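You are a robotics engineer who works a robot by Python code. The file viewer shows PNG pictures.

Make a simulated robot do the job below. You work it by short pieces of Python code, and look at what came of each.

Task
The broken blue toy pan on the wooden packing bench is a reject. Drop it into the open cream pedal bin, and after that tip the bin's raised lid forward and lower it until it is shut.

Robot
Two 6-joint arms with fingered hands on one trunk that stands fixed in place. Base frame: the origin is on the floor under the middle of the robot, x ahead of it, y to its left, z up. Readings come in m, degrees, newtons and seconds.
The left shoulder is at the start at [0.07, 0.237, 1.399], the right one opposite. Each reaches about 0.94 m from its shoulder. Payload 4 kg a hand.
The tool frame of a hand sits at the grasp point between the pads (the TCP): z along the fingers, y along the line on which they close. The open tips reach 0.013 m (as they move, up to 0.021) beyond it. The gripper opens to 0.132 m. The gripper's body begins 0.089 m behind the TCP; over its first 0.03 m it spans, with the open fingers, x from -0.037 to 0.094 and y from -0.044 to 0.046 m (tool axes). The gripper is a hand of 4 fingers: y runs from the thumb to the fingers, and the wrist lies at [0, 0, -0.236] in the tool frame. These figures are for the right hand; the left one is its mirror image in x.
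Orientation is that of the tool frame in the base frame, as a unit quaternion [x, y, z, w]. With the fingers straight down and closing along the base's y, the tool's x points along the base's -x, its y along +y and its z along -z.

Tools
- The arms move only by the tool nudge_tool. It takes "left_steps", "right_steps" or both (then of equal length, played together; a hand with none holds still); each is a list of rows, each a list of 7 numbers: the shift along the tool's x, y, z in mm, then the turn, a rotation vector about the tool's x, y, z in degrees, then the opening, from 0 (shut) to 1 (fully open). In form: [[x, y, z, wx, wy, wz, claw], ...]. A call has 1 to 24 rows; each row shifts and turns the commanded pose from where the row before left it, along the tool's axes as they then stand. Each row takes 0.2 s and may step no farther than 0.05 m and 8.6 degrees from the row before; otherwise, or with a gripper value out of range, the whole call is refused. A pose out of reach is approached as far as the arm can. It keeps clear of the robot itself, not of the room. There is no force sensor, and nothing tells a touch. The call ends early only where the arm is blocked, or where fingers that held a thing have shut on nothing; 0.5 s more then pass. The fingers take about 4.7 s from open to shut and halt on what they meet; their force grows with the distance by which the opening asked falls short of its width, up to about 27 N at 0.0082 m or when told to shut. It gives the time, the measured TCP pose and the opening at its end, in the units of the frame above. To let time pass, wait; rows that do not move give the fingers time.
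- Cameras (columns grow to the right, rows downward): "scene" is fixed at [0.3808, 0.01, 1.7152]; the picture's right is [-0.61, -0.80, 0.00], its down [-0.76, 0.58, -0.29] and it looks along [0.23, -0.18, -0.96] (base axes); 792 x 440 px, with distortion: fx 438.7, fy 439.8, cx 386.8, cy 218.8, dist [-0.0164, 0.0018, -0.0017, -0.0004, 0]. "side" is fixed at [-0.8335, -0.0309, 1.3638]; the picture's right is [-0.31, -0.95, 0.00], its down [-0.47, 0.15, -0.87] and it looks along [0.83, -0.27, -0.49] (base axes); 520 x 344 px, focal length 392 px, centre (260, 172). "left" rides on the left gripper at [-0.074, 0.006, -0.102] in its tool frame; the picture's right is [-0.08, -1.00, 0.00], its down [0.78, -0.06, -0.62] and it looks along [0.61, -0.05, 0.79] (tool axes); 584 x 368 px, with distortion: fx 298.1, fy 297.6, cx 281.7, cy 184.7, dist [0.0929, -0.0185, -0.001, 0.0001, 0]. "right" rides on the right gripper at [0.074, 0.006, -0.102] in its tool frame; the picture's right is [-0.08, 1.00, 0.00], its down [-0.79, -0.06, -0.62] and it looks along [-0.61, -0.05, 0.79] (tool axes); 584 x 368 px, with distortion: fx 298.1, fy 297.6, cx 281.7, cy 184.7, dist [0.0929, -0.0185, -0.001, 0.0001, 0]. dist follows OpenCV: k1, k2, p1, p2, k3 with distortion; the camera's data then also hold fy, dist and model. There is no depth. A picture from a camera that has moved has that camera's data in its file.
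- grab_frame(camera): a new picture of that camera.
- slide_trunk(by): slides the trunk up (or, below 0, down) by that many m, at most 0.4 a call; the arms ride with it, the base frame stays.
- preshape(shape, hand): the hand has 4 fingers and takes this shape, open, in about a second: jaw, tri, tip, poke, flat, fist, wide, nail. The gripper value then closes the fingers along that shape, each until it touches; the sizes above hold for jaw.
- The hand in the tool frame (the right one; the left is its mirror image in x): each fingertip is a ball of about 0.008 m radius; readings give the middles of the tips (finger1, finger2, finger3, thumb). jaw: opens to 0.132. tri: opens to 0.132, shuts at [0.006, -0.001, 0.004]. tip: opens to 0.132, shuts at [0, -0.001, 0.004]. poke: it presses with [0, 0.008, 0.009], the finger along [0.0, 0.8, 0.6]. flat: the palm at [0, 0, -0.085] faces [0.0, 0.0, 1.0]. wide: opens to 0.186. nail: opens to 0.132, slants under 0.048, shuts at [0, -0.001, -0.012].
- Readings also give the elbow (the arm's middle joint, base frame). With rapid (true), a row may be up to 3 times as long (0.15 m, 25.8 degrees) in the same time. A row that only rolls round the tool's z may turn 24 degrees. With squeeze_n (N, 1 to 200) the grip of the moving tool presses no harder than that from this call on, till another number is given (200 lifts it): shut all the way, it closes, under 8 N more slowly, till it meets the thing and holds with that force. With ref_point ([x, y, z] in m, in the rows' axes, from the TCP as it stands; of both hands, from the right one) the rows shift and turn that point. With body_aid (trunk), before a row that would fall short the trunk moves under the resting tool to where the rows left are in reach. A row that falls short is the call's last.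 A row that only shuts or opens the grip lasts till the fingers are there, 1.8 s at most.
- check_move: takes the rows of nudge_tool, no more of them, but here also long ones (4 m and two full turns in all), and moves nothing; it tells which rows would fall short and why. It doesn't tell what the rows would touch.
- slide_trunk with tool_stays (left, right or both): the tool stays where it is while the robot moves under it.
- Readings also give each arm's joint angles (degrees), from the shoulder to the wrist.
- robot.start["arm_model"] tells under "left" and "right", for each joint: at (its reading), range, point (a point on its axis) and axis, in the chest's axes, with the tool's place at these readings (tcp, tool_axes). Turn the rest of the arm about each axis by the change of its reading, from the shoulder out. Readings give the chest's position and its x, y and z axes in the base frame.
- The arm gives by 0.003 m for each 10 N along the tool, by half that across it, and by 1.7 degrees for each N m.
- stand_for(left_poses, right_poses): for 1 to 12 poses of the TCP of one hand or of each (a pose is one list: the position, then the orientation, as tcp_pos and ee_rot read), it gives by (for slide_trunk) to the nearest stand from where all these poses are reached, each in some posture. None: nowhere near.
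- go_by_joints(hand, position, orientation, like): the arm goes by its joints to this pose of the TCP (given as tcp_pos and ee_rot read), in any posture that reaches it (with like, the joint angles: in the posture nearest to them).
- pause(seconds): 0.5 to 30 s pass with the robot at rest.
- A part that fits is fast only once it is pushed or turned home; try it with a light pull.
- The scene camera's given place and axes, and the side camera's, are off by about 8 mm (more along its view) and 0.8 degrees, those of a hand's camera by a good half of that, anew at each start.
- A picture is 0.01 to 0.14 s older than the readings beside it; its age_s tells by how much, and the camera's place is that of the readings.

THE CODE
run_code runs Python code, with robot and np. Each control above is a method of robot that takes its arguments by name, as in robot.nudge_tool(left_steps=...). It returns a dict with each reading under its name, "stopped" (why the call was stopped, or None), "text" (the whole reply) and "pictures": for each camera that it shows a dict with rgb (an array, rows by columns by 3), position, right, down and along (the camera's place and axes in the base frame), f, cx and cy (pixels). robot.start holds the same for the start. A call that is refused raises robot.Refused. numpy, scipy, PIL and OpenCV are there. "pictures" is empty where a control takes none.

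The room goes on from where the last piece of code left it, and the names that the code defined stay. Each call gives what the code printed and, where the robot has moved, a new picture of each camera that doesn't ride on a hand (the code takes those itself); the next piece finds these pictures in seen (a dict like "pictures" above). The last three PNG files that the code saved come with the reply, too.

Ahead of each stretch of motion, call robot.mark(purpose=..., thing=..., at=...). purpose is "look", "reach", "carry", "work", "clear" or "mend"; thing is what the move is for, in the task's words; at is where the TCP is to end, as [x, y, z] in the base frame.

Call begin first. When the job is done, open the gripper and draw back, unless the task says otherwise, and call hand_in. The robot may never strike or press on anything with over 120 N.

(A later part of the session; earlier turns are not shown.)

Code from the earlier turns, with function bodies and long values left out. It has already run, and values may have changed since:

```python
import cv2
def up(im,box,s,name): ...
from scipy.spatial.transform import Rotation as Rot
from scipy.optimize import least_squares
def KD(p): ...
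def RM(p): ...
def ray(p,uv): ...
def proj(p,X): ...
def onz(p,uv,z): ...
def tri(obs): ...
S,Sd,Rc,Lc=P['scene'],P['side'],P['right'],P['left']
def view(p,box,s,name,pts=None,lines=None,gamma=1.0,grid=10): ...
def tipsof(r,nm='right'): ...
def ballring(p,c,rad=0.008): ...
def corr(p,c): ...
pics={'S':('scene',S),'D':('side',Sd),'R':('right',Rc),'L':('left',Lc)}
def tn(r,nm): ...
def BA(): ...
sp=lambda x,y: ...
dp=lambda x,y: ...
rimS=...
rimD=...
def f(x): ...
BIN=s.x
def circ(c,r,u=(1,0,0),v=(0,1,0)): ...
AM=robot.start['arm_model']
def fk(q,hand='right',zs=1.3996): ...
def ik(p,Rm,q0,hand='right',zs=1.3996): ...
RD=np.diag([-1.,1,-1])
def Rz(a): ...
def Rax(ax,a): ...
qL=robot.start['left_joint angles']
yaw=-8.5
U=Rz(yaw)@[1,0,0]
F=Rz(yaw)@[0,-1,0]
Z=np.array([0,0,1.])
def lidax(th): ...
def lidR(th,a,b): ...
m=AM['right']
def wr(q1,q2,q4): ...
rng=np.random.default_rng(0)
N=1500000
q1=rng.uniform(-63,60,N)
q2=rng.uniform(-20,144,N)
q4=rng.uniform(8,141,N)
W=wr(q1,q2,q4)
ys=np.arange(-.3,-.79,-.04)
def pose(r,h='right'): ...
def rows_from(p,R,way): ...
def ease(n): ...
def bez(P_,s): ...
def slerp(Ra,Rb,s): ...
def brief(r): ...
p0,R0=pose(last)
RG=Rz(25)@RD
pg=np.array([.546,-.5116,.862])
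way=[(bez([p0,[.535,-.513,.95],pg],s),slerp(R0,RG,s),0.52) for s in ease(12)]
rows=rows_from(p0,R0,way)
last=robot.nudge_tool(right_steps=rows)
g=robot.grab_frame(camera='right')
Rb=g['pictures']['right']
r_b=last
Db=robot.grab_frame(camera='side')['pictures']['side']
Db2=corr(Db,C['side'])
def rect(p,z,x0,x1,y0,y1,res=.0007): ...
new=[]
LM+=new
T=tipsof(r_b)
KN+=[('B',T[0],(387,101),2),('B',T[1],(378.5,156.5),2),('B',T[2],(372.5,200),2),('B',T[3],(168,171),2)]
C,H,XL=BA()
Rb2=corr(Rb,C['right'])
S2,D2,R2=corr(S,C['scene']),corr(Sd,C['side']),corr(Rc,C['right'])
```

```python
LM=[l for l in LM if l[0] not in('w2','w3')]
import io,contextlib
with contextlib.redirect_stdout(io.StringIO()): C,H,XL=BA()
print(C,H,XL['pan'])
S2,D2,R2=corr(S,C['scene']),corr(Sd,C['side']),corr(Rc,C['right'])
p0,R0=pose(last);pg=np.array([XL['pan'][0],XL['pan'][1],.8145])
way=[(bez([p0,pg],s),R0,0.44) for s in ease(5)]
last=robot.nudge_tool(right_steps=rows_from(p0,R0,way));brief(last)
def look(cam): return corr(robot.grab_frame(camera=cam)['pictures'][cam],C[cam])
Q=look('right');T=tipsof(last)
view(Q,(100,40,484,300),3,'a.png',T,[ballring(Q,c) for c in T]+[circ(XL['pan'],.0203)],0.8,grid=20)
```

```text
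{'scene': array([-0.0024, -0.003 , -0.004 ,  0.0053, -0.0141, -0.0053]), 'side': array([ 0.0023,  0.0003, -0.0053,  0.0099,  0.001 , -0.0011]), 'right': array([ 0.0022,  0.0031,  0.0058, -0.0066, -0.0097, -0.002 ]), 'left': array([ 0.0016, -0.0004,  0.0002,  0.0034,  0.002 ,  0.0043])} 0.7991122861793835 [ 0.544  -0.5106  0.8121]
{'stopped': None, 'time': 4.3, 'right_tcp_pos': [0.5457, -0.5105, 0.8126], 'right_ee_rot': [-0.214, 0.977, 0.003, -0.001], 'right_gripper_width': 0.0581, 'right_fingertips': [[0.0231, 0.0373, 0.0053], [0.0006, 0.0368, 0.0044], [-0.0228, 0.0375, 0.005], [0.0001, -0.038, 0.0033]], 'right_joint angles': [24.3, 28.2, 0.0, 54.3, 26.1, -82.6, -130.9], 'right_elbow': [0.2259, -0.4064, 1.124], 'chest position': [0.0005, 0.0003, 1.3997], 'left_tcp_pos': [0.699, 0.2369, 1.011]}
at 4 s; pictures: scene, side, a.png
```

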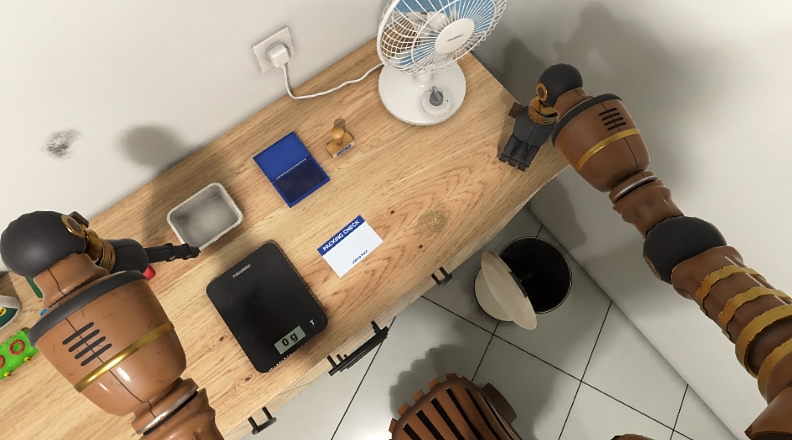

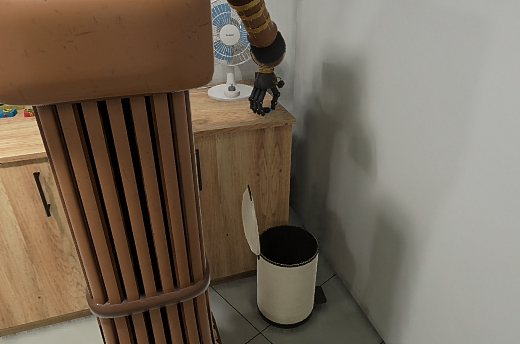

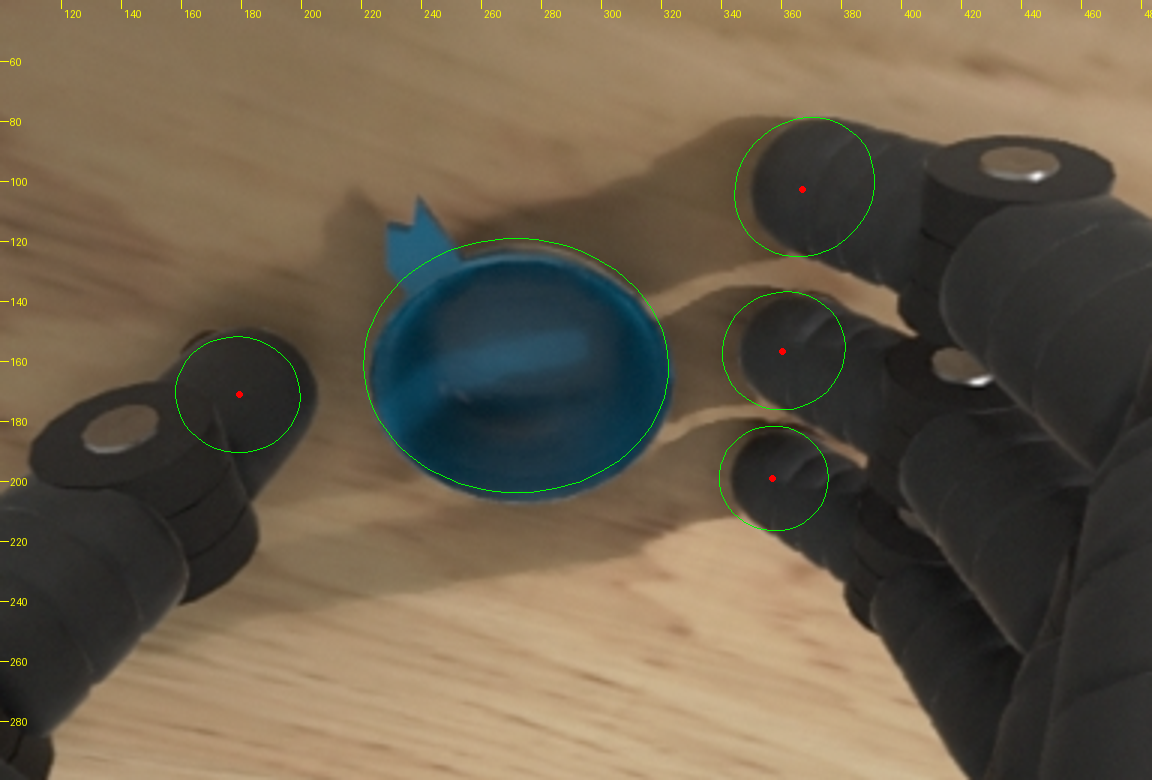

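```python
last=robot.nudge_tool(right_steps=[[0,0,0,0,0,0,0]],squeeze_n=9);brief(last);print(last['text'][:400])
Q=look('right');T=tipsof(last)
view(Q,(100,40,484,300),3,'a.png',T,None,0.8,grid=20)
Dg=look('side');r_g=last
view(Dg,(240,65,300,125),14,'b.png',T,None,0.6)
```

```text
{'stopped': None, 'time': 7.6, 'right_tcp_pos': [0.5454, -0.5104, 0.8127], 'right_ee_rot': [-0.214, 0.977, 0.003, -0.002], 'right_gripper_width': 0.025, 'right_fingertips': [[0.0231, 0.0093, 0.0049], [0.0, 0.0234, 0.005], [-0.0222, 0.0059, 0.004], [0.0, -0.0273, 0.0032]], 'right_joint angles': [24.2, 28.2, 0.0, 54.4, 26.0, -82.7, -130.8], 'right_elbow': [0.2259, -0.4064, 1.124], 'chest position': [0.0005, 0.0003, 1.3996], 'left_tcp_pos': [0.699, 0.2369, 1.011]}
time: 7.6
left_tcp_pos: [0.699, 0.2369, 1.011]
left_ee_rot: [0.0, 1.0, 0.0, 0.0]
left_gripper_width: 0.1318
left_shape: jaw
left_fingertips: [[-0.0231, 0.0734, 0.0047], [-0.0002, 0.0735, 0.0046], [0.0231, 0.0746, 0.0048], [0.0002, -0.0756, 0.0036]]
left_joint angles: [49.1, 0.0, 0.0, 56.1, 0.0, -105.3, 90.0]
left_elbow: [0.3613, 0.2381, 1.1885]
right_tcp_pos: [0.5454, -0.5104, 0.8127]
right_ee_rot
at 8 s; pictures: scene, side, a.png, b.png
```

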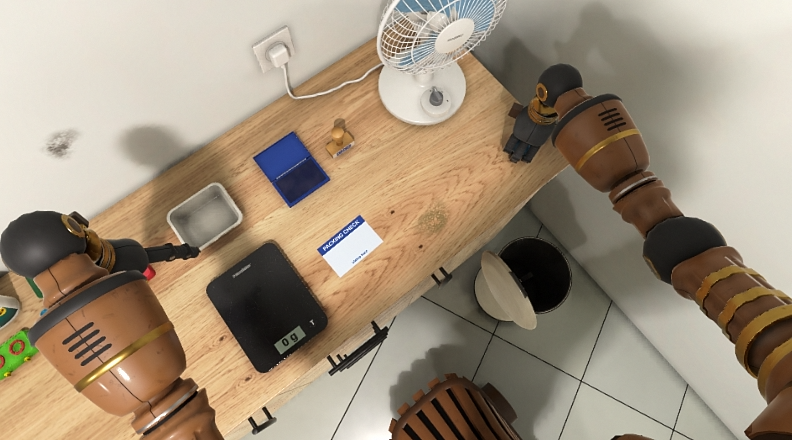

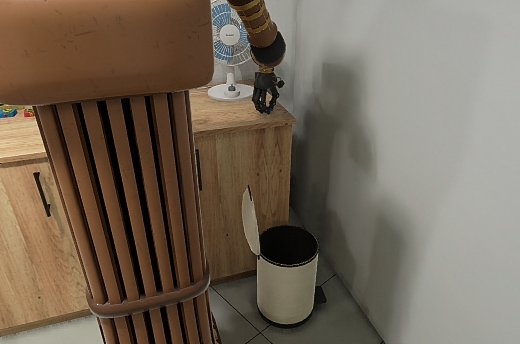

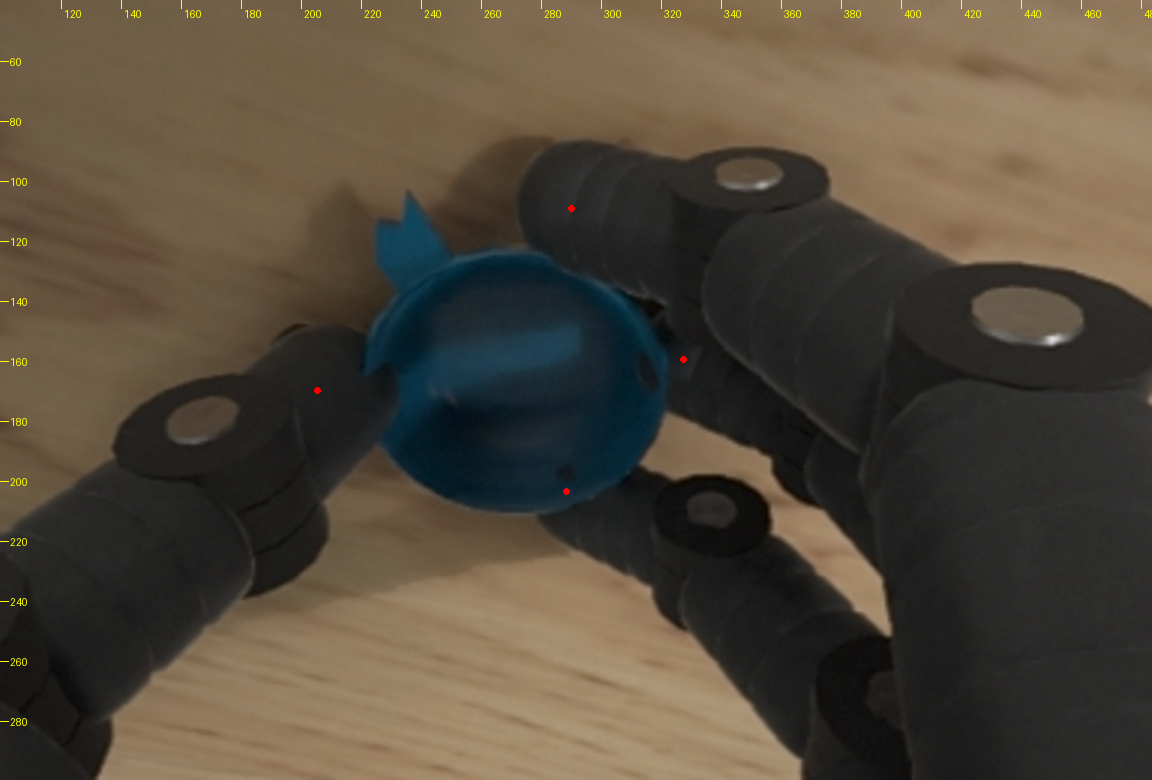

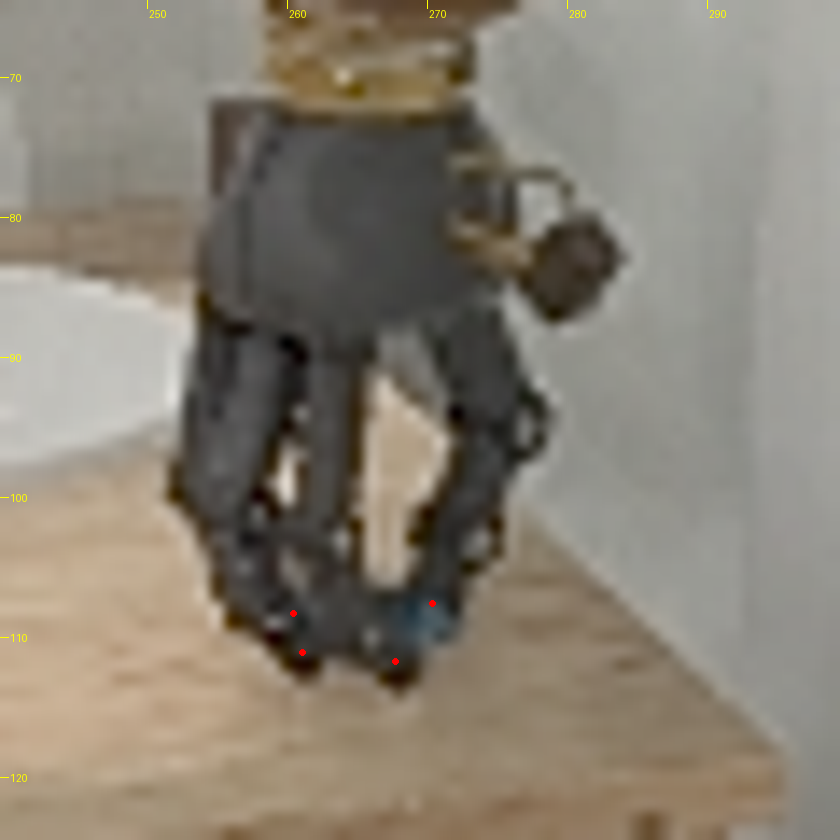

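```python
def intool(Qc,r,uv,x):
    p,R=pose(r);o,d=ray(Qc,uv);o=R.T@(o-p);d=R.T@d;return o+d*(x-o[0])/d[0]
Rb2=corr(Rb,C['right'])
print('grip',intool(Q,last,(166.8,178.8),.0105),intool(Q,last,(349,97.3),.0325),intool(Q,last,(442,144.5),.0335))
print('68',intool(Rb2,r_b,(130,182),.0105),intool(Rb2,r_b,(454.5,93.5),.0325))
print('open',intool(R2,robot.start,(58.5,186),.0105),intool(R2,robot.start,(38.5,259),.0115),intool(R2,robot.start,(525.5,91),.0325),intool(R2,robot.start,(571,158),.0335))
# refit bin
def f(x):
    return [np.linalg.norm(onz(p,uv,x[2])[:2]-x[:2])-x[3] for p,L in((S2,rimS),(D2,rimD)) for uv in L]
BIN=least_squares(f,BIN).x;print(BIN)
ta=tri([(S2,sp(445,418)),(D2,(247.9,184.6))]);tb=tri([(S2,sp(572,615)),(D2,(250.8,197))]);print(ta,tb)
HG=np.array([BIN[0],BIN[1],BIN[2]+.003])-.128*F
import time
# end-pose survey
def fromtilt(az,el,roll):
    z=np.array([np.cos(np.radians(el))*np.cos(np.radians(az)),np.cos(np.radians(el))*np.sin(np.radians(az)),-np.sin(np.radians(el))])
    x=np.cross(Z,z);x/=np.linalg.norm(x);y=np.cross(z,x);return np.array([x,y,z]).T@Rax([0,0,1],roll)
for zs in (1.0,1.04):
 for az in (0,20,40,60):
  for el in (35,45,55,65):
    R=fromtilt(az,el,0);p=HG+.263*F-.02*U-.01*Z-R@[0,-.025,.004]
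    q,e=ik(p,R,[-35,50,0,50,90,-50,-120],zs=zs);print(zs,az,el,q.round(0),round(e,1),(p-.236*R[:,2]).round(3))
```

```text
grip [ 0.0105 -0.0341 -0.0166] [ 0.0325  0.0271 -0.0115] [ 0.0335  0.0405 -0.0434]
68 [ 0.0105 -0.0474 -0.0158] [ 0.0325  0.0528 -0.0147]
open [ 0.0105 -0.0717 -0.0171] [ 0.0115 -0.0572 -0.0491] [ 0.0325  0.0681 -0.02  ] [ 0.0335  0.0556 -0.0523]
[ 0.2744 -0.5127  0.343   0.1237]
(array([ 0.3347, -0.3699,  0.6107]), [0.0016, 0.0016]) (array([ 0.263 , -0.3602,  0.6042]), [0.0002, 0.0002])
1.0 0 35 [ -29.   45.    0.   43.  164.  -47. -124.] 27.3 [ 0.052 -0.643  0.494]
1.0 0 45 [ -40.   50.    0.   63.  164.  -25. -116.] 9.4 [ 0.083 -0.643  0.523]
1.0 0 55 [-42.  53.   0.  70. 141. -16. -90.] 0.0 [ 0.117 -0.643  0.547]
1.0 0 65 [-40.  56.   0.  72.  99. -20. -46.] 0.0 [ 0.156 -0.643  0.564]
1.0 20 35 [ -22.   45.    0.   32.  156.  -62. -132.] 0.0 [ 0.063 -0.706  0.494]
1.0 20 45 [ -32.   49.    0.   50.  151.  -46. -122.] 0.0 [ 0.092 -0.695  0.523]
1.0 20 55 [ -36.   53.    0.   60.  137.  -35. -105.] 0.0 [ 0.125 -0.683  0.547]
1.0 20 65 [-36.  55.   0.  66. 112. -32. -79.] 0.0 [ 0.161 -0.67   0.564]
1.0 40 35 [  -4.   46.    0.   10.  131.  -80. -141.] 15.4 [ 0.095 -0.76   0.494]
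1.0 40 45 [ -13.   48.    0.   26.  130.  -70. -132.] 0.0 [ 0.118 -0.741  0.523]
1.0 40 55 [ -26.   52.    0.   48.  125.  -54. -117.] 0.0 [ 0.145 -0.719  0.547]
1.0 40 65 [ -30.   55.    0.   59.  111.  -46. -100.] 0.0 [ 0.174 -0.694  0.564]
1.0 60 35 [   1.   48.    0.   10.  114.  -85. -148.] 34.7 [ 0.143 -0.801  0.494]
1.0 60 45 [   3.   48.    0.   10.  108.  -82. -146.] 12.9 [ 0.159 -0.775  0.523]
1.0 60 55 [ -11.   50.    0.   33.  109.  -71. -133.] 0.0 [ 0.176 -0.745  0.547]
1.0 60 65 [ -22.   53.    0.   52.  104.  -58. -117.] 0.0 [ 0.195 -0.712  0.564]
1.04 0 35 [ -19.   39.    0.   28.  164.  -52. -132.] 11.3 [ 0.052 -0.643  0.494]
1.04 0 45 [ -31.   43.    0.   52.  161.  -30. -121.] 0.0 [ 0.083 -0.643  0.523]
1.04 0 55 [-33.  46.   0.  59. 133. -22. -92.] 0.0 [ 0.117 -0.643  0.547]
1.04 0 65 [-31.  48.   0.  62.  98. -25. -56.] 0.0 [ 0.156 -0.643  0.564]
1.04 20 35 [  -7.   41.    0.   10.  146.  -68. -138.] 10.3 [ 0.063 -0.706  0.494]
1.04 20 45 [ -18.   43.    0.   31.  142.  -54. -126.] 0.0 [ 0.092 -0.695  0.523]
1.04 20 55 [ -25.   47.    0.   47.  130.  -41. -109.] 0.0 [ 0.125 -0.683  0.547]
1.04 20 65 [-26.  48.   0.  55. 108. -37. -86.] 0.0 [ 0.161 -0.67   0.564]
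1.04 40 35 [  -4.   44.    0.   10.  131.  -74. -142.] 32.2 [ 0.095 -0.76   0.494]
1.04 40 45 [  -1.   44.    0.   10.  122.  -71. -139.] 12.6 [ 0.118 -0.741  0.523]
1.04 40 55 [ -11.   46.    0.   29.  118.  -61. -126.] 0.0 [ 0.145 -0.719  0.547]
1.04 40 65 [ -20.   48.    0.   46.  105.  -50. -107.] 0.0 [ 0.174 -0.694  0.564]
1.04 60 35 [   1.   46.    0.   10.  113.  -78. -149.] 50.8 [ 0.143 -0.801  0.494]
1.04 60 45 [   3.   46.    0.   10.  107.  -75. -147.] 28.9 [ 0.159 -0.775  0.523]
1.04 60 55 [   5.   45.    0.   10.  100.  -72. -145.] 8.0 [ 0.176 -0.745  0.547]
1.04 60 65 [ -11.   47.    0.   37.   97.  -62. -126.] 0.0 [ 0.195 -0.712  0.564]
at 8 s; pictures: none, as the robot has not moved
```

```python
def handpts(w):
    ty=w/2+.0095;fy=w/2+.008
    th=[[0,-ty,.0037],[0,-np.interp(ty,[.01,.027,.0435,.0755],[.019,.034,.0474,.0717]),-.0165],[0,-np.interp(ty,[.01,.0755],[.036,.057]),-.049],[0,-.027,-.089]]
    fg=np.array([[0,fy,.005],[0,np.interp(fy,[.009,.042,.074],[.027,.053,.068]),np.interp(fy,[.009,.042,.074],[-.0115,-.0147,-.02])],[0,np.interp(fy,[.009,.042,.074],[.0405,.055,.0556]),-.047],[0,.025,-.089]])
    def chain(c,rad):
        c=np.array(c);P_=[];R_=[]
        for i in range(3):
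            for s in np.linspace(0,1,5,endpoint=False): P_.append(c[i]*(1-s)+c[i+1]*s);R_.append(rad[i]*(1-s)+rad[i+1]*s)
        return np.array(P_),np.array(R_)
    tp,tr=chain(th,[.0092,.0102,.0115,.012]);fp,fr=chain(fg,[.008,.009,.010,.011])
    fp=np.vstack([fp+[x,0,0] for x in(.023,0,-.023)]);fr=np.tile(fr,3)
    bp=np.array([[0,0,-.118],[.076,.006,-.105],[0,0,-.17],[0,0,-.236]]);br=np.array([.048,.024,.04,.05])
    return (tp,tr),(fp,fr),(bp,br)
LID=dict(rc=.128,R=.126,sk=.012,dome=.036,tabr=.268,tabw=.036,tn0=0.0,tn1=.005)
def lid_sdf(X,th):
    r,n=lidax(th);d=X-HG;u=d@U;rr=d@r;nn=d@n;L=LID
    rho=np.hypot(u,rr-L['rc']);top=L['sk']+(L['dome']-L['sk'])*np.sqrt(np.clip(1-(rho/L['R'])**2,0,1))**1.5
    def box(*q):
        q=np.stack(q,-1);return np.linalg.norm(q.clip(0),axis=-1)+np.minimum(q.max(-1),0)
    a=box(rho-L['R'],np.maximum(-nn,nn-top))
    b=box(abs(u)-L['tabw'],np.maximum(rr-L['tabr'],.24-rr),np.maximum(L['tn0']-nn,nn-L['tn1']))
    return np.minimum(a,b)
def bin_sdf(X):
    q=np.stack([abs(np.hypot(X[:,0]-BIN[0],X[:,1]-BIN[1])-(BIN[3]-.004))-.004,X[:,2]-BIN[2]],-1)
    return np.linalg.norm(q.clip(0),axis=-1)+np.minimum(q.max(-1),0)
idx=[0,1,3,4,5,6];RGN=np.array(AM['right']['range'])[idx]
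def full(x):
    q=np.zeros(7);q[idx]=x;return q
THS=np.array([95,79,63,47,31,15,0.])
def plan(zs,w):
    def res(x,show=False):
        Qs=x.reshape(-1,6);r=[]
        for th,qq in zip(THS,Qs):
            p,R,pts=fk(full(qq),zs=zs);(tp,tr),(fp,fr),(bp,br)=handpts(w)
            tp,fp,bp=[p+a@R.T for a in(tp,fp,bp)];rr,n=lidax(th);d=tp[0]-HG
            r+=[(d@U+.02)*300,(d@rr-np.interp(th,[0,20,95],[.265,.26,.257]))*1000,(d@n+.0095)*1000]
            cf=(lid_sdf(fp,th)-fr).min();cb=(lid_sdf(bp,th)-br).min();ct=(lid_sdf(tp[3:],th)-tr[3:]).min()
            r+=[min(cf-.008,0)*1000,min(cb-.015,0)*1000,min(ct,0)*1000,min(pts[5][1]+.73,0)*1000]
            ang=np.degrees(np.arccos(R[:,1]@n));r.append(ang/25)
            r+=list(np.minimum(qq-RGN[:,0]-6,0))+list(np.minimum(RGN[:,1]-qq-5,0))+[min(qq[2]-22,0),max(qq[4]+25,0)]
            if show:print(th,qq.round(0),'ang %.0f cf %.3f cb %.3f ct %.3f'%(ang,cf,cb,ct),np.array([d@U,d@rr,d@n]).round(3),'z',R[:,2].round(2),'wr',pts[5].round(2))
        r+=list((np.diff(Qs,axis=0)/20).ravel())+list((np.diff(Qs,2,axis=0)/10).ravel())
        return np.array(r)
    x0=np.linspace([-58,75,138,10,-45,-10],[-22,42,40,140,-40,-110],len(THS)).ravel()
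    s=least_squares(res,x0,max_nfev=25);print(zs,w,s.cost);res(s.x,True);return s.x.reshape(-1,6)
t=time.time()
PL={zs:plan(zs,.04) for zs in(1.03,1.07)};print(time.time()-t)
```

```text
1.03 0.04 169.17479304266732
95.0 [-60.  84. 147.   5. -63.  -5.] ang 4 cf 0.026 cb 0.055 ct 0.004 [-0.012  0.256 -0.01 ] z [ 0.42 -0.08 -0.9 ] wr [ 0.18 -0.32  0.82]
79.0 [-47.  92. 138.  46. -70. -28.] ang 25 cf 0.013 cb 0.060 ct -0.001 [-0.02   0.258 -0.01 ] z [-0.01 -0.21 -0.98] wr [ 0.27 -0.36  0.83]
63.0 [-41.  91. 110.  92. -68. -58.] ang 26 cf 0.006 cb 0.053 ct -0.002 [-0.017  0.259 -0.008] z [-0.35  0.13 -0.93] wr [ 0.35 -0.51  0.8 ]
47.0 [-41.  77.  73. 135. -66. -57.] ang 72 cf 0.005 cb 0.066 ct 0.001 [-0.006  0.261 -0.009] z [ 0.1   0.62 -0.78] wr [ 0.26 -0.71  0.72]
31.0 [-38.  69.  65. 135. -57. -67.] ang 67 cf 0.006 cb 0.063 ct -0.002 [-0.004  0.26  -0.011] z [ 0.31  0.5  -0.81] wr [ 0.21 -0.73  0.68]
15.0 [-30.  57.  53. 135. -51. -77.] ang 61 cf 0.006 cb 0.059 ct -0.004 [-0.006  0.264 -0.011] z [ 0.5   0.36 -0.79] wr [ 0.15 -0.73  0.61]
0.0 [-19.  46.  35. 137. -51. -93.] ang 54 cf 0.008 cb 0.059 ct -0.004 [-0.02   0.269 -0.01 ] z [ 0.61  0.23 -0.76] wr [ 0.11 -0.71  0.53]
1.07 0.04 266.6093010539859
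95.0 [-60.  71. 141.   4. -52. -13.] ang 9 cf 0.029 cb 0.059 ct 0.005 [-0.018  0.257 -0.01 ] z [ 0.45  0.   -0.89] wr [ 0.17 -0.34  0.82]
79.0 [-57.  77. 138.  15. -65. -23.] ang 23 cf 0.010 cb 0.057 ct -0.000 [-0.02   0.258 -0.01 ] z [ 0.27 -0.22 -0.94] wr [ 0.2  -0.36  0.82]
63.0 [-49.  84. 123.  47. -63. -30.] ang 39 cf 0.004 cb 0.064 ct -0.004 [-0.014  0.262 -0.007] z [-0.03 -0.19 -0.98] wr [ 0.28 -0.43  0.81]
47.0 [-38.  76.  91.  88. -54. -19.] ang 74 cf 0.003 cb 0.062 ct -0.002 [ 0.01   0.264 -0.009] z [-0.02  0.18 -0.98] wr [ 0.31 -0.61  0.77]
31.0 [-27.  62.  68.  95. -59. -14.] ang 98 cf 0.006 cb 0.062 ct -0.004 [-0.011  0.264 -0.012] z [ 0.08  0.29 -0.95] wr [ 0.26 -0.69  0.7 ]
15.0 [-17.  52.  49.  95. -55. -32.] ang 88 cf 0.007 cb 0.065 ct -0.006 [-0.009  0.267 -0.009] z [ 0.22  0.25 -0.94] wr [ 0.22 -0.71  0.64]
0.0 [-16.  43.  34. 130. -42. -90.] ang 57 cf 0.007 cb 0.061 ct -0.005 [-0.02   0.27  -0.008] z [ 0.57  0.11 -0.82] wr [ 0.12 -0.68  0.55]
3.9246082305908203
at 8 s; pictures: none, as the robot has not moved
```

```python
def plan2(z1,z2,w,ths1,ths2,x0=None,rend=.265):
    KS=[(t,z1) for t in ths1]+[(t,z2) for t in ths2];k=len(ths1)
    def res(x,show=False):
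        Qs=x.reshape(-1,6);r=[];PS=[]
        for (th,zs),qq in zip(KS,Qs):
            p,R,pts=fk(full(qq),zs=zs);(tp,tr),(fp,fr),(bp,br)=HP;PS.append((p,R))
            tp,fp,bp=[p+a@R.T for a in(tp,fp,bp)];rr,n=lidax(th);d=tp[0]-HG
            r+=[(d@U+.025)*500,(d@rr-np.interp(th,[0,20,95],[rend,rend-.004,rend-.007]))*1000,(d@n+.0115)*500]
            cf=(lid_sdf(fp,th)-fr).min();cb=(lid_sdf(bp,th)-br).min();ct=(lid_sdf(tp,th)-tr).min()
            r+=[min(cf-.008,0)*1000,min(cb-.015,0)*1000,ct*1000,min(pts[5][1]+.715,0)*1000]
            ang=np.degrees(np.arccos(R[:,1]@n));r.append(ang/15)
            r+=list(np.minimum(qq-RGN[:,0]-8,0))+list(np.minimum(RGN[:,1]-qq-10,0))+[min(qq[2]-28,0),max(qq[4]+28,0),max(qq[1]-75,0)]
            if show:print(th,zs,qq.round(0),'ang %.0f cf %.3f cb %.3f ct %.3f'%(ang,cf,cb,ct),np.array([d@U,d@rr,d@n]).round(3),'z',R[:,2].round(2),'wr',pts[5].round(2))
        dq=np.diff(Qs,axis=0);r+=list((np.delete(dq,k-1,0)/15).ravel())
        r+=list((np.diff(Qs[:k],2,axis=0)/6).ravel())+list((np.diff(Qs[k:],2,axis=0)/6).ravel())
        r+=list((PS[k][0]-PS[k-1][0])*1000)+list(np.degrees(Rot.from_matrix(PS[k][1]@PS[k-1][1].T).as_rotvec()))
        return PS if show else np.array(r)
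    HP=handpts(w)
    if x0 is None:
        x0=[];q=[-45,50,0,110,40,-45,-40]
        for th,zs in KS:
            R=slerp(fromtilt(20,42,0),Rz(yaw)@Rax([0,1,0],-20)@RD,th/95);rr,n=lidax(th)
            q,e=ik(HG+.26*rr-.025*U-.011*n-R@HP[0][0][0],R,q,zs=zs);x0+=list(q[idx])
    s=least_squares(res,np.array(x0).ravel(),max_nfev=40);print(z1,z2,w,s.cost);return s.x.reshape(-1,6),res(s.x,True)
for z1,z2 in[(1.13,1.0),(1.11,.99)]:
    o=plan2(z1,z2,.04,[95,80,65,50,35,22],[22,11,0])
for a in (28,32,35):
    q=np.array(qL);q[0]+=a;p,R,pts=fk(q,'left');print(a,p,pts[[3,5]].ravel())
```

```text
1.13 1.0 0.04 384.348655133909
95 1.13 [-52.  50. 132.  17. -51. -34.] ang 16 cf 0.030 cb 0.064 ct 0.001 [-0.025  0.258 -0.01 ] z [ 0.4   0.05 -0.92] wr [ 0.18 -0.35  0.83]
80 1.13 [-56.  63. 128.  11. -49. -14.] ang 15 cf 0.023 cb 0.060 ct 0.000 [-0.025  0.259 -0.01 ] z [ 0.37 -0.08 -0.92] wr [ 0.18 -0.39  0.82]
65 1.13 [-60.  70. 120.   7. -42.   5.] ang 31 cf 0.009 cb 0.056 ct -0.000 [-0.024  0.259 -0.012] z [ 0.37 -0.16 -0.91] wr [ 0.18 -0.44  0.8 ]
50 1.13 [-59.  69. 108.   6. -28.  18.] ang 43 cf 0.004 cb 0.059 ct -0.004 [-0.023  0.262 -0.01 ] z [ 0.4  -0.15 -0.9 ] wr [ 0.17 -0.5   0.76]
35 1.13 [-48.  58.  98.  21. -32.  25.] ang 65 cf 0.011 cb 0.077 ct -0.005 [-0.024  0.26   0.009] z [ 0.34 -0.22 -0.92] wr [ 0.19 -0.53  0.73]
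22 1.13 [-22.  46.  67.  45. -50.  27.] ang 95 cf 0.007 cb 0.051 ct -0.003 [-0.037  0.261 -0.019] z [ 0.01 -0.15 -0.99] wr [ 0.24 -0.61  0.67]
22 1.0 [-51.  79.  91.  66. -43.  51.] ang 98 cf 0.007 cb 0.050 ct -0.004 [-0.037  0.261 -0.019] z [-0.04 -0.14 -0.99] wr [ 0.25 -0.61  0.67]
11 1.0 [-52.  72.  96.  32. -37.  65.] ang 76 cf 0.008 cb 0.068 ct -0.006 [-0.024  0.263  0.009] z [ 0.18 -0.31 -0.93] wr [ 0.21 -0.58  0.64]
0 1.0 [-44.  50.  85.  -4. -27.  86.] ang 55 cf 0.008 cb 0.038 ct -0.004 [-0.033  0.266 -0.011] z [ 0.38 -0.43 -0.82] wr [ 0.15 -0.56  0.55]
1.11 0.99 0.04 169.38762033445036
95 1.11 [-58.  19. 129. -37. -31. -15.] ang 21 cf 0.029 cb 0.059 ct 0.001 [-0.025  0.258 -0.01 ] z [ 0.75 -0.21 -0.62] wr [ 0.1  -0.29  0.76]
80 1.11 [-58.  25. 123. -59. -36.  18.] ang 24 cf 0.019 cb 0.056 ct 0.000 [-0.025  0.259 -0.011] z [ 0.77 -0.38 -0.52] wr [ 0.09 -0.32  0.73]
65 1.11 [-57.  30. 111. -79. -39.  52.] ang 28 cf 0.010 cb 0.040 ct -0.000 [-0.025  0.259 -0.012] z [ 0.8  -0.45 -0.4 ] wr [ 0.08 -0.37  0.68]
50 1.11 [-52.  31.  95. -96. -41.  87.] ang 28 cf 0.008 cb 0.027 ct -0.000 [-0.025  0.26  -0.012] z [ 0.82 -0.48 -0.3 ] wr [ 0.06 -0.42  0.63]
35 1.11 [ -45.   30.   80. -113.  -44.  121.] ang 23 cf 0.031 cb 0.032 ct -0.005 [-0.025  0.26   0.009] z [ 0.85 -0.48 -0.23] wr [ 0.05 -0.46  0.58]
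22 1.11 [ -35.   29.   59. -128.  -42.  154.] ang 24 cf 0.014 cb 0.015 ct -0.000 [-0.025  0.261 -0.011] z [ 0.83 -0.48 -0.3 ] wr [ 0.05 -0.5   0.53]
22 0.99 [-57.  45.  91. -93. -46. 132.] ang 24 cf 0.014 cb 0.015 ct 0.000 [-0.025  0.261 -0.011] z [ 0.83 -0.47 -0.29] wr [ 0.05 -0.51  0.53]
11 0.99 [-50.  41.  83. -95. -38. 146.] ang 26 cf 0.016 cb 0.015 ct -0.000 [-0.025  0.263 -0.011] z [ 0.79 -0.5  -0.37] wr [ 0.05 -0.52  0.5 ]
0 0.99 [-45.  37.  76. -98. -36. 158.] ang 23 cf 0.040 cb 0.026 ct -0.005 [-0.025  0.265  0.009] z [ 0.75 -0.53 -0.38] wr [ 0.06 -0.52  0.47]
28 [0.8072 0.2368 1.3525] [0.4265 0.2369 1.3498 0.6965 0.2368 1.5613]
32 [0.8087 0.2369 1.404 ] [0.4291 0.2369 1.3748 0.6837 0.2368 1.6046]
35 [0.8074 0.2369 1.4427] [0.43   0.2369 1.3936 0.6722 0.2368 1.6364]
at 8 s; pictures: none, as the robot has not moved
```

```python
def thumbpose(th,R,w,u,rr_):
    (tp,tr),_,_=handpts(w);rr,n=lidax(th)
    base=HG+rr_*rr+u*U-R@tp[0]
    for nn in np.arange(-.04,0.0,.0005):
        if (lid_sdf(base+nn*n+tp@R.T,th)-tr).min()<=0:break
    return base+nn*n,nn
def evalpose(th,p,R,w,q,zs,pr=True,extra=''):
    (tp,tr),(fp,fr),(bp,br)=handpts(w);tp,fp,bp=[p+a@R.T for a in(tp,fp,bp)]
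    q,e=ik(p,R,q,zs=zs);pts=fk(q,zs=zs)[2]
    if pr:print('%3.0f'%th,zs,q[idx].round(0),'e%.1f ang %.0f cf %.3f cb %.3f bin %.3f'%(e,np.degrees(np.arccos(R[:,1]@lidax(th)[1])),(lid_sdf(fp,th)-fr).min(),(lid_sdf(bp,th)-br).min(),min((bin_sdf(tp)-tr).min(),(bin_sdf(bp)-br).min())),'z',R[:,2].round(2),'wr',pts[5].round(2),extra)
    return q
for w in(.045,):
  q=np.array([-52,50,0,132,17,-51,-34.])
  for th,zs in [(95,1.13),(85,1.13),(75,1.13),(65,1.13),(55,1.13),(45,1.13),(35,1.13),(25,1.13),(35,1.01),(25,1.01),(15,1.01),(7,1.01),(0,1.01)]:
    a=np.interp(th,[0,95],[25,75]);b=np.interp(th,[0,95],[45,-12])
    R=lidR(th,a,b);p,nn=thumbpose(th,R,w,-.025,np.interp(th,[0,20,95],[.265,.261,.258]))
    q=evalpose(th,p,R,w,q,zs,extra=round(nn,4))
```

```text
95 1.13 [-47.  51. 131.  29. -59. -50.] e0.0 ang 12 cf 0.036 cb 0.066 bin 0.252 z [ 0.27  0.09 -0.96] wr [ 0.21 -0.36  0.84] -0.009
 85 1.13 [-66.  83. 128.   6. -31.  -3.] e3.4 ang 6 cf 0.035 cb 0.064 bin 0.251 z [ 0.37  0.13 -0.92] wr [ 0.18 -0.41  0.83] -0.009
code19:11: RuntimeWarning: invalid value encountered in arccos
  if pr:print('%3.0f'%th,zs,q[idx].round(0),'e%.1f ang %.0f cf %.3f cb %.3f bin %.3f'%(e,np.degrees(np.arccos(R[:,1]@lidax(th)[1])),(lid_sdf(fp,th)-fr).min(),(lid_sdf(bp,th)-br).min(),min((bin_sdf(tp)-tr).min(),(bin_sdf(bp)-br).min())),'z',R[:,2].round(2),'wr',pts[5].round(2),extra)
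 75 1.13 [-66.  76. 120.  -4. -23.   4.] e24.2 ang nan cf 0.034 cb 0.062 bin 0.248 z [ 0.46  0.17 -0.87] wr [ 0.16 -0.45  0.8 ] -0.009
 65 1.13 [-66.  71. 107. -64.  -8.  64.] e27.8 ang 6 cf 0.029 cb 0.061 bin 0.241 z [ 0.54  0.19 -0.82] wr [ 0.13 -0.51  0.76] -0.009
 55 1.13 [ -66.   69.   97. -135.  -14.  139.] e11.7 ang 12 cf 0.024 cb 0.060 bin 0.215 z [ 0.61  0.2  -0.77] wr [ 0.11 -0.56  0.74] -0.009
 45 1.13 [ -60.   62.   88. -163.  -19.  169.] e0.0 ang 18 cf 0.020 cb 0.059 bin 0.177 z [ 0.66  0.19 -0.72] wr [ 0.09 -0.59  0.71] -0.0095
 35 1.13 [ -54.   54.   81. -164.  -19.  172.] e21.2 ang 24 cf 0.014 cb 0.058 bin 0.136 z [ 0.7   0.18 -0.69] wr [ 0.07 -0.59  0.68] -0.011
 25 1.13 [ -46.   45.   73. -164.  -19.  172.] e43.0 ang 30 cf 0.008 cb 0.056 bin 0.092 z [ 0.71  0.17 -0.68] wr [ 0.06 -0.58  0.64] -0.013
 35 1.01 [ -66.   69.   81. -149.  -41.  172.] e43.3 ang 24 cf 0.014 cb 0.058 bin 0.136 z [ 0.7   0.18 -0.69] wr [ 0.07 -0.65  0.61] -0.011
 25 1.01 [ -66.   68.   82. -141.  -32.  172.] e13.8 ang 30 cf 0.008 cb 0.056 bin 0.092 z [ 0.71  0.17 -0.68] wr [ 0.07 -0.64  0.61] -0.013
 15 1.01 [ -63.   65.   84. -135.  -22.  172.] e27.2 ang 36 cf 0.002 cb 0.053 bin 0.048 z [ 0.71  0.17 -0.68] wr [ 0.08 -0.62  0.6 ] -0.0145
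  7 1.01 [ -55.   57.   82. -135.  -13.  172.] e48.5 ang 41 cf -0.002 cb 0.051 bin 0.015 z [ 0.7   0.18 -0.69] wr [ 0.08 -0.6   0.58] -0.016
  0 1.01 [ -49.   51.   79. -134.   -5.  172.] e64.7 ang 45 cf -0.006 cb 0.050 bin 0.006 z [ 0.68  0.2  -0.71] wr [ 0.1  -0.59  0.55] -0.017
at 8 s; pictures: none, as the robot has not moved
```

```python
def plan3(KS,w,rend=.265,u0=-.025,wy=-.715,base=None):
    k=[i for i in range(1,len(KS)) if KS[i][1]!=KS[i-1][1]];k=k[0] if k else None
    HP=handpts(w)
    def res(x,show=False):
        Qs=x.reshape(-1,6);r=[];PS=[]
        for (th,zs),qq in zip(KS,Qs):
            p,R,pts=fk(full(qq),zs=zs);(tp,tr),(fp,fr),(bp,br)=HP;PS.append((p,R))
            tp,fp,bp=[p+a@R.T for a in(tp,fp,bp)];rr,n=lidax(th);d=tp[0]-HG
            r+=[(d@U-u0)*700,(d@rr-np.interp(th,[0,20,95],[rend,rend-.004,rend-.007]))*1500,(d@n+.013)*400]
            cf=(lid_sdf(fp,th)-fr).min();cb=(lid_sdf(bp,th)-br).min();ct=(lid_sdf(tp,th)-tr).min()
            r+=[min(cf-.008,0)*1000,min(cb-.015,0)*1000,ct*1000,min(pts[5][1]-wy,0)*1000]
            ang=np.degrees(np.arccos(np.clip(R[:,1]@n,-1,1)));r.append(ang/10)
            r+=list(np.minimum(qq-RGN[:,0]-8,0))+list(np.minimum(RGN[:,1]-qq-8,0))+[min(qq[2]-28,0),max(qq[4]+32,0),max(qq[1]-85,0)]
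            if show:print(th,zs,qq.round(0),'ang %.0f cf %.3f cb %.3f ct %.3f bin %.3f'%(ang,cf,cb,ct,(bin_sdf(tp)-tr).min()),np.array([d@U,d@rr,d@n]).round(3),'z',R[:,2].round(2),'wr',pts[5].round(2))
        segs=[Qs] if k is None else [Qs[:k],Qs[k:]]
        for s_ in segs: r+=list((np.diff(s_,axis=0)/12).ravel())+list((np.diff(s_,2,axis=0)/6).ravel())
        if k: r+=list((PS[k][0]-PS[k-1][0])*1000)+list(np.degrees(Rot.from_matrix(PS[k][1]@PS[k-1][1].T).as_rotvec())*3)
        return PS if show else np.array(r)
    B=PL[1.03];x0=np.array([[np.interp(th,THS[::-1],B[::-1,j]) for j in range(6)] for th,_ in KS])
    s=least_squares(res,x0.ravel(),max_nfev=60);print(w,s.cost);return s.x.reshape(-1,6),res(s.x,True)
o=plan3([(t,1.16) for t in(95,80,65,50,35)]+[(t,.98) for t in(35,24,12,0)],.05)
o=plan3([(t,1.10) for t in(95,80,65,50,37,25)]+[(t,.98) for t in(25,12,0)],.05)
o=plan3([(t,1.04) for t in(95,80,65,50,37,25,12,0)],.05)
```

```text
0.05 586.4078944748172
95 1.16 [-55.  53. 124.  29. -32. -51.] ang 22 cf 0.042 cb 0.067 ct 0.001 bin 0.253 [-0.025  0.258 -0.01 ] z [ 0.44  0.23 -0.87] wr [ 0.17 -0.39  0.82]
80 1.16 [-55.  68. 120.  38. -37. -51.] ang 8 cf 0.035 cb 0.064 ct 0.000 bin 0.249 [-0.025  0.258 -0.01 ] z [ 0.25  0.14 -0.96] wr [ 0.2  -0.43  0.83]
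65 1.16 [-47.  67. 109.  54. -45. -52.] ang 20 cf 0.023 cb 0.063 ct 0.000 bin 0.241 [-0.025  0.259 -0.01 ] z [ 0.1   0.09 -0.99] wr [ 0.24 -0.49  0.82]
50 1.16 [-30.  57.  88.  74. -64. -56.] ang 45 cf 0.017 cb 0.072 ct -0.004 bin 0.213 [-0.025  0.26   0.01 ] z [-0.07  0.24 -0.97] wr [ 0.28 -0.57  0.79]
35 1.16 [  3.  46.  30.  82. -77. -65.] ang 78 cf -0.001 cb 0.061 ct -0.001 bin 0.137 [-0.017  0.263 -0.011] z [ 0.04  0.48 -0.87] wr [ 0.27 -0.72  0.7 ]
35 0.98 [-52.  88.  74. 141. -58. -55.] ang 78 cf -0.002 cb 0.059 ct -0.000 bin 0.135 [-0.015  0.262 -0.012] z [ 0.02  0.5  -0.86] wr [ 0.28 -0.72  0.7 ]
24 0.98 [-60.  85.  74. 155. -38. -53.] ang 84 cf 0.004 cb 0.055 ct 0.000 bin 0.080 [-0.018  0.26  -0.022] z [ 0.26  0.34 -0.9 ] wr [ 0.21 -0.72  0.66]
12 0.98 [-50.  68.  68. 157. -36. -77.] ang 65 cf 0.004 cb 0.059 ct -0.004 bin 0.037 [-0.024  0.265 -0.014] z [ 0.51  0.27 -0.82] wr [ 0.14 -0.72  0.6 ]
0 0.98 [-41.  61.  63. 142. -41. -99.] ang 56 cf 0.017 cb 0.080 ct -0.004 bin 0.011 [-0.025  0.265  0.01 ] z [ 0.48  0.31 -0.82] wr [ 0.14 -0.71  0.57]
0.05 327.51561508521695
95 1.1 [-56.  82. 134.  36. -42. -24.] ang 17 cf 0.042 cb 0.068 ct 0.001 bin 0.252 [-0.025  0.258 -0.01 ] z [ 0.22  0.18 -0.96] wr [ 0.22 -0.38  0.84]
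80 1.1 [-50.  85. 126.  58. -52. -41.] ang 6 cf 0.035 cb 0.065 ct 0.001 bin 0.249 [-0.025  0.258 -0.01 ] z [-0.02  0.08 -1.  ] wr [ 0.27 -0.42  0.84]
65 1.1 [-46.  82. 110.  78. -56. -57.] ang 20 cf 0.019 cb 0.060 ct 0.000 bin 0.241 [-0.025  0.259 -0.01 ] z [-0.15  0.15 -0.98] wr [ 0.3  -0.5   0.81]
50 1.1 [-40.  75.  95.  92. -59. -66.] ang 36 cf 0.025 cb 0.071 ct -0.004 bin 0.213 [-0.025  0.26   0.01 ] z [-0.13  0.3  -0.94] wr [ 0.29 -0.58  0.79]
37 1.1 [-31.  64.  76.  99. -62. -60.] ang 59 cf 0.008 cb 0.072 ct -0.004 bin 0.163 [-0.024  0.26   0.011] z [ 0.02  0.4  -0.92] wr [ 0.27 -0.66  0.74]
25 1.1 [-15.  51.  47.  96. -60. -38.] ang 90 cf 0.006 cb 0.055 ct -0.000 bin 0.084 [-0.021  0.261 -0.022] z [ 0.2   0.33 -0.92] wr [ 0.22 -0.72  0.66]
25 0.98 [-59.  86.  74. 149. -39. -42.] ang 90 cf 0.006 cb 0.055 ct 0.000 bin 0.084 [-0.021  0.261 -0.022] z [ 0.2   0.33 -0.92] wr [ 0.22 -0.72  0.66]
12 0.98 [-48.  66.  66. 156. -37. -72.] ang 68 cf 0.006 cb 0.055 ct -0.002 bin 0.032 [-0.026  0.263 -0.019] z [ 0.52  0.26 -0.81] wr [ 0.13 -0.72  0.59]
0 0.98 [-37.  53.  55. 157. -40. -98.] ang 50 cf 0.008 cb 0.054 ct -0.001 bin 0.006 [-0.025  0.265 -0.017] z [ 0.67  0.2  -0.72] wr [ 0.09 -0.7   0.52]
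0.05 50.665391063246794
95 1.04 [-32.  78. 123.  91. -71. -60.] ang 26 cf 0.042 cb 0.066 ct 0.001 bin 0.252 [-0.025  0.258 -0.01 ] z [-0.24  0.38 -0.89] wr [ 0.33 -0.43  0.83]
80 1.04 [-34.  84. 113.  99. -75. -74.] ang 11 cf 0.040 cb 0.058 ct 0.001 bin 0.250 [-0.025  0.259 -0.01 ] z [-0.37  0.35 -0.86] wr [ 0.35 -0.49  0.82]
65 1.04 [-38.  85. 101. 106. -75. -89.] ang 3 cf 0.033 cb 0.054 ct 0.001 bin 0.241 [-0.025  0.259 -0.01 ] z [-0.39  0.39 -0.83] wr [ 0.35 -0.56  0.79]
50 1.04 [ -42.   83.   88.  113.  -70. -104.] ang 14 cf 0.024 cb 0.057 ct 0.001 bin 0.196 [-0.025  0.26  -0.01 ] z [-0.28  0.46 -0.84] wr [ 0.32 -0.63  0.76]
37 1.04 [ -43.   76.   77.  120.  -63. -116.] ang 24 cf 0.017 cb 0.061 ct 0.000 bin 0.144 [-0.025  0.26  -0.011] z [-0.06  0.51 -0.86] wr [ 0.26 -0.69  0.72]
25 1.04 [ -40.   66.   66.  130.  -56. -124.] ang 33 cf 0.011 cb 0.060 ct 0.000 bin 0.093 [-0.025  0.261 -0.013] z [ 0.25  0.5  -0.83] wr [ 0.19 -0.72  0.66]
12 1.04 [ -31.   52.   49.  144.  -54. -128.] ang 38 cf 0.008 cb 0.057 ct -0.000 bin 0.036 [-0.025  0.263 -0.014] z [ 0.59  0.38 -0.72] wr [ 0.11 -0.72  0.58]
0 1.04 [ -20.   41.   30.  156.  -54. -129.] ang 38 cf 0.008 cb 0.050 ct -0.001 bin 0.006 [-0.026  0.265 -0.015] z [ 0.77  0.15 -0.62] wr [ 0.06 -0.68  0.51]
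at 8 s; pictures: none, as the robot has not moved
```

```python
p0,R0=pose(last);pe=np.array([.27,-.528,.685]);Re=Rz(-8)@RD;n=18
way=[(bez([p0,p0+[0,0,.10],[.27,-.528,.90],pe],s),slerp(R0,Re,s*s*(3-2*s)),0) for s in ease(n)]
pl,Rl=pose(last,'left');sh=np.array([.0703,.237,1.4])
wl=[(sh+Rax([0,-1,0],28*s)@(pl-sh),Rax([0,-1,0],28*s)@Rl,1) for s in ease(n)]
rr_,rl_=rows_from(p0,R0,way),rows_from(pl,Rl,wl)
ck=robot.check_move(right_steps=rr_,left_steps=rl_)['text'];print(ck)
print(max(np.linalg.norm(np.array(rr_)[:,:3],axis=1)))
if 'every row is in reach' in ck:
    robot.mark(purpose='carry',thing='broken blue toy pan',at=[.27,-.528,.335])
    last=robot.nudge_tool(right_steps=rr_,left_steps=rl_);brief(last)
    Rk=robot.grab_frame(camera='right')['pictures']['right'];Q=corr(Rk,C['right']);r_k=last
    view(Q,(0,0,584,368),3,'a.png',[ta[0],tb[0]],[circ(BIN[:3],BIN[3])],0.7,grid=20)
    QL=look('left');view(QL,(0,0,584,368),2,'b.png',[[.807,.237,.8]],None,0.8,grid=20)
```

```text
every row is in reach
left fingertips at the last pose, as now bent (base frame): [[0.831, 0.311, 1.359], [0.811, 0.311, 1.349], [0.79, 0.311, 1.338], [0.81, 0.161, 1.349]]
right fingertips at the last pose, as now bent (base frame): [[0.249, -0.518, 0.68], [0.274, -0.507, 0.68], [0.294, -0.527, 0.681], [0.267, -0.557, 0.682]]
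36.33528558908156
{'stopped': None, 'time': 11.6, 'right_tcp_pos': [0.2719, -0.53, 0.6855], 'right_ee_rot': [0.068, 0.998, 0.002, 0.001], 'right_gripper_width': 0.0247, 'right_fingertips': [[0.0236, 0.0082, 0.0046], [0.0, 0.022, 0.0038], [-0.0229, 0.0077, 0.0052], [0.0, -0.0273, 0.0032]], 'right_joint angles': [-20.0, 37.7, 0.0, 74.3, 42.8, -57.9, -93.6], 'right_elbow': [0.0024, -0.4561, 1.1217], 'chest position': [0.0006, 0.0001, 1.3996], 'left_tcp_pos': [0.8094, 0.2372, 1.3534]}
at 12 s; pictures: scene, side, a.png, b.png
```

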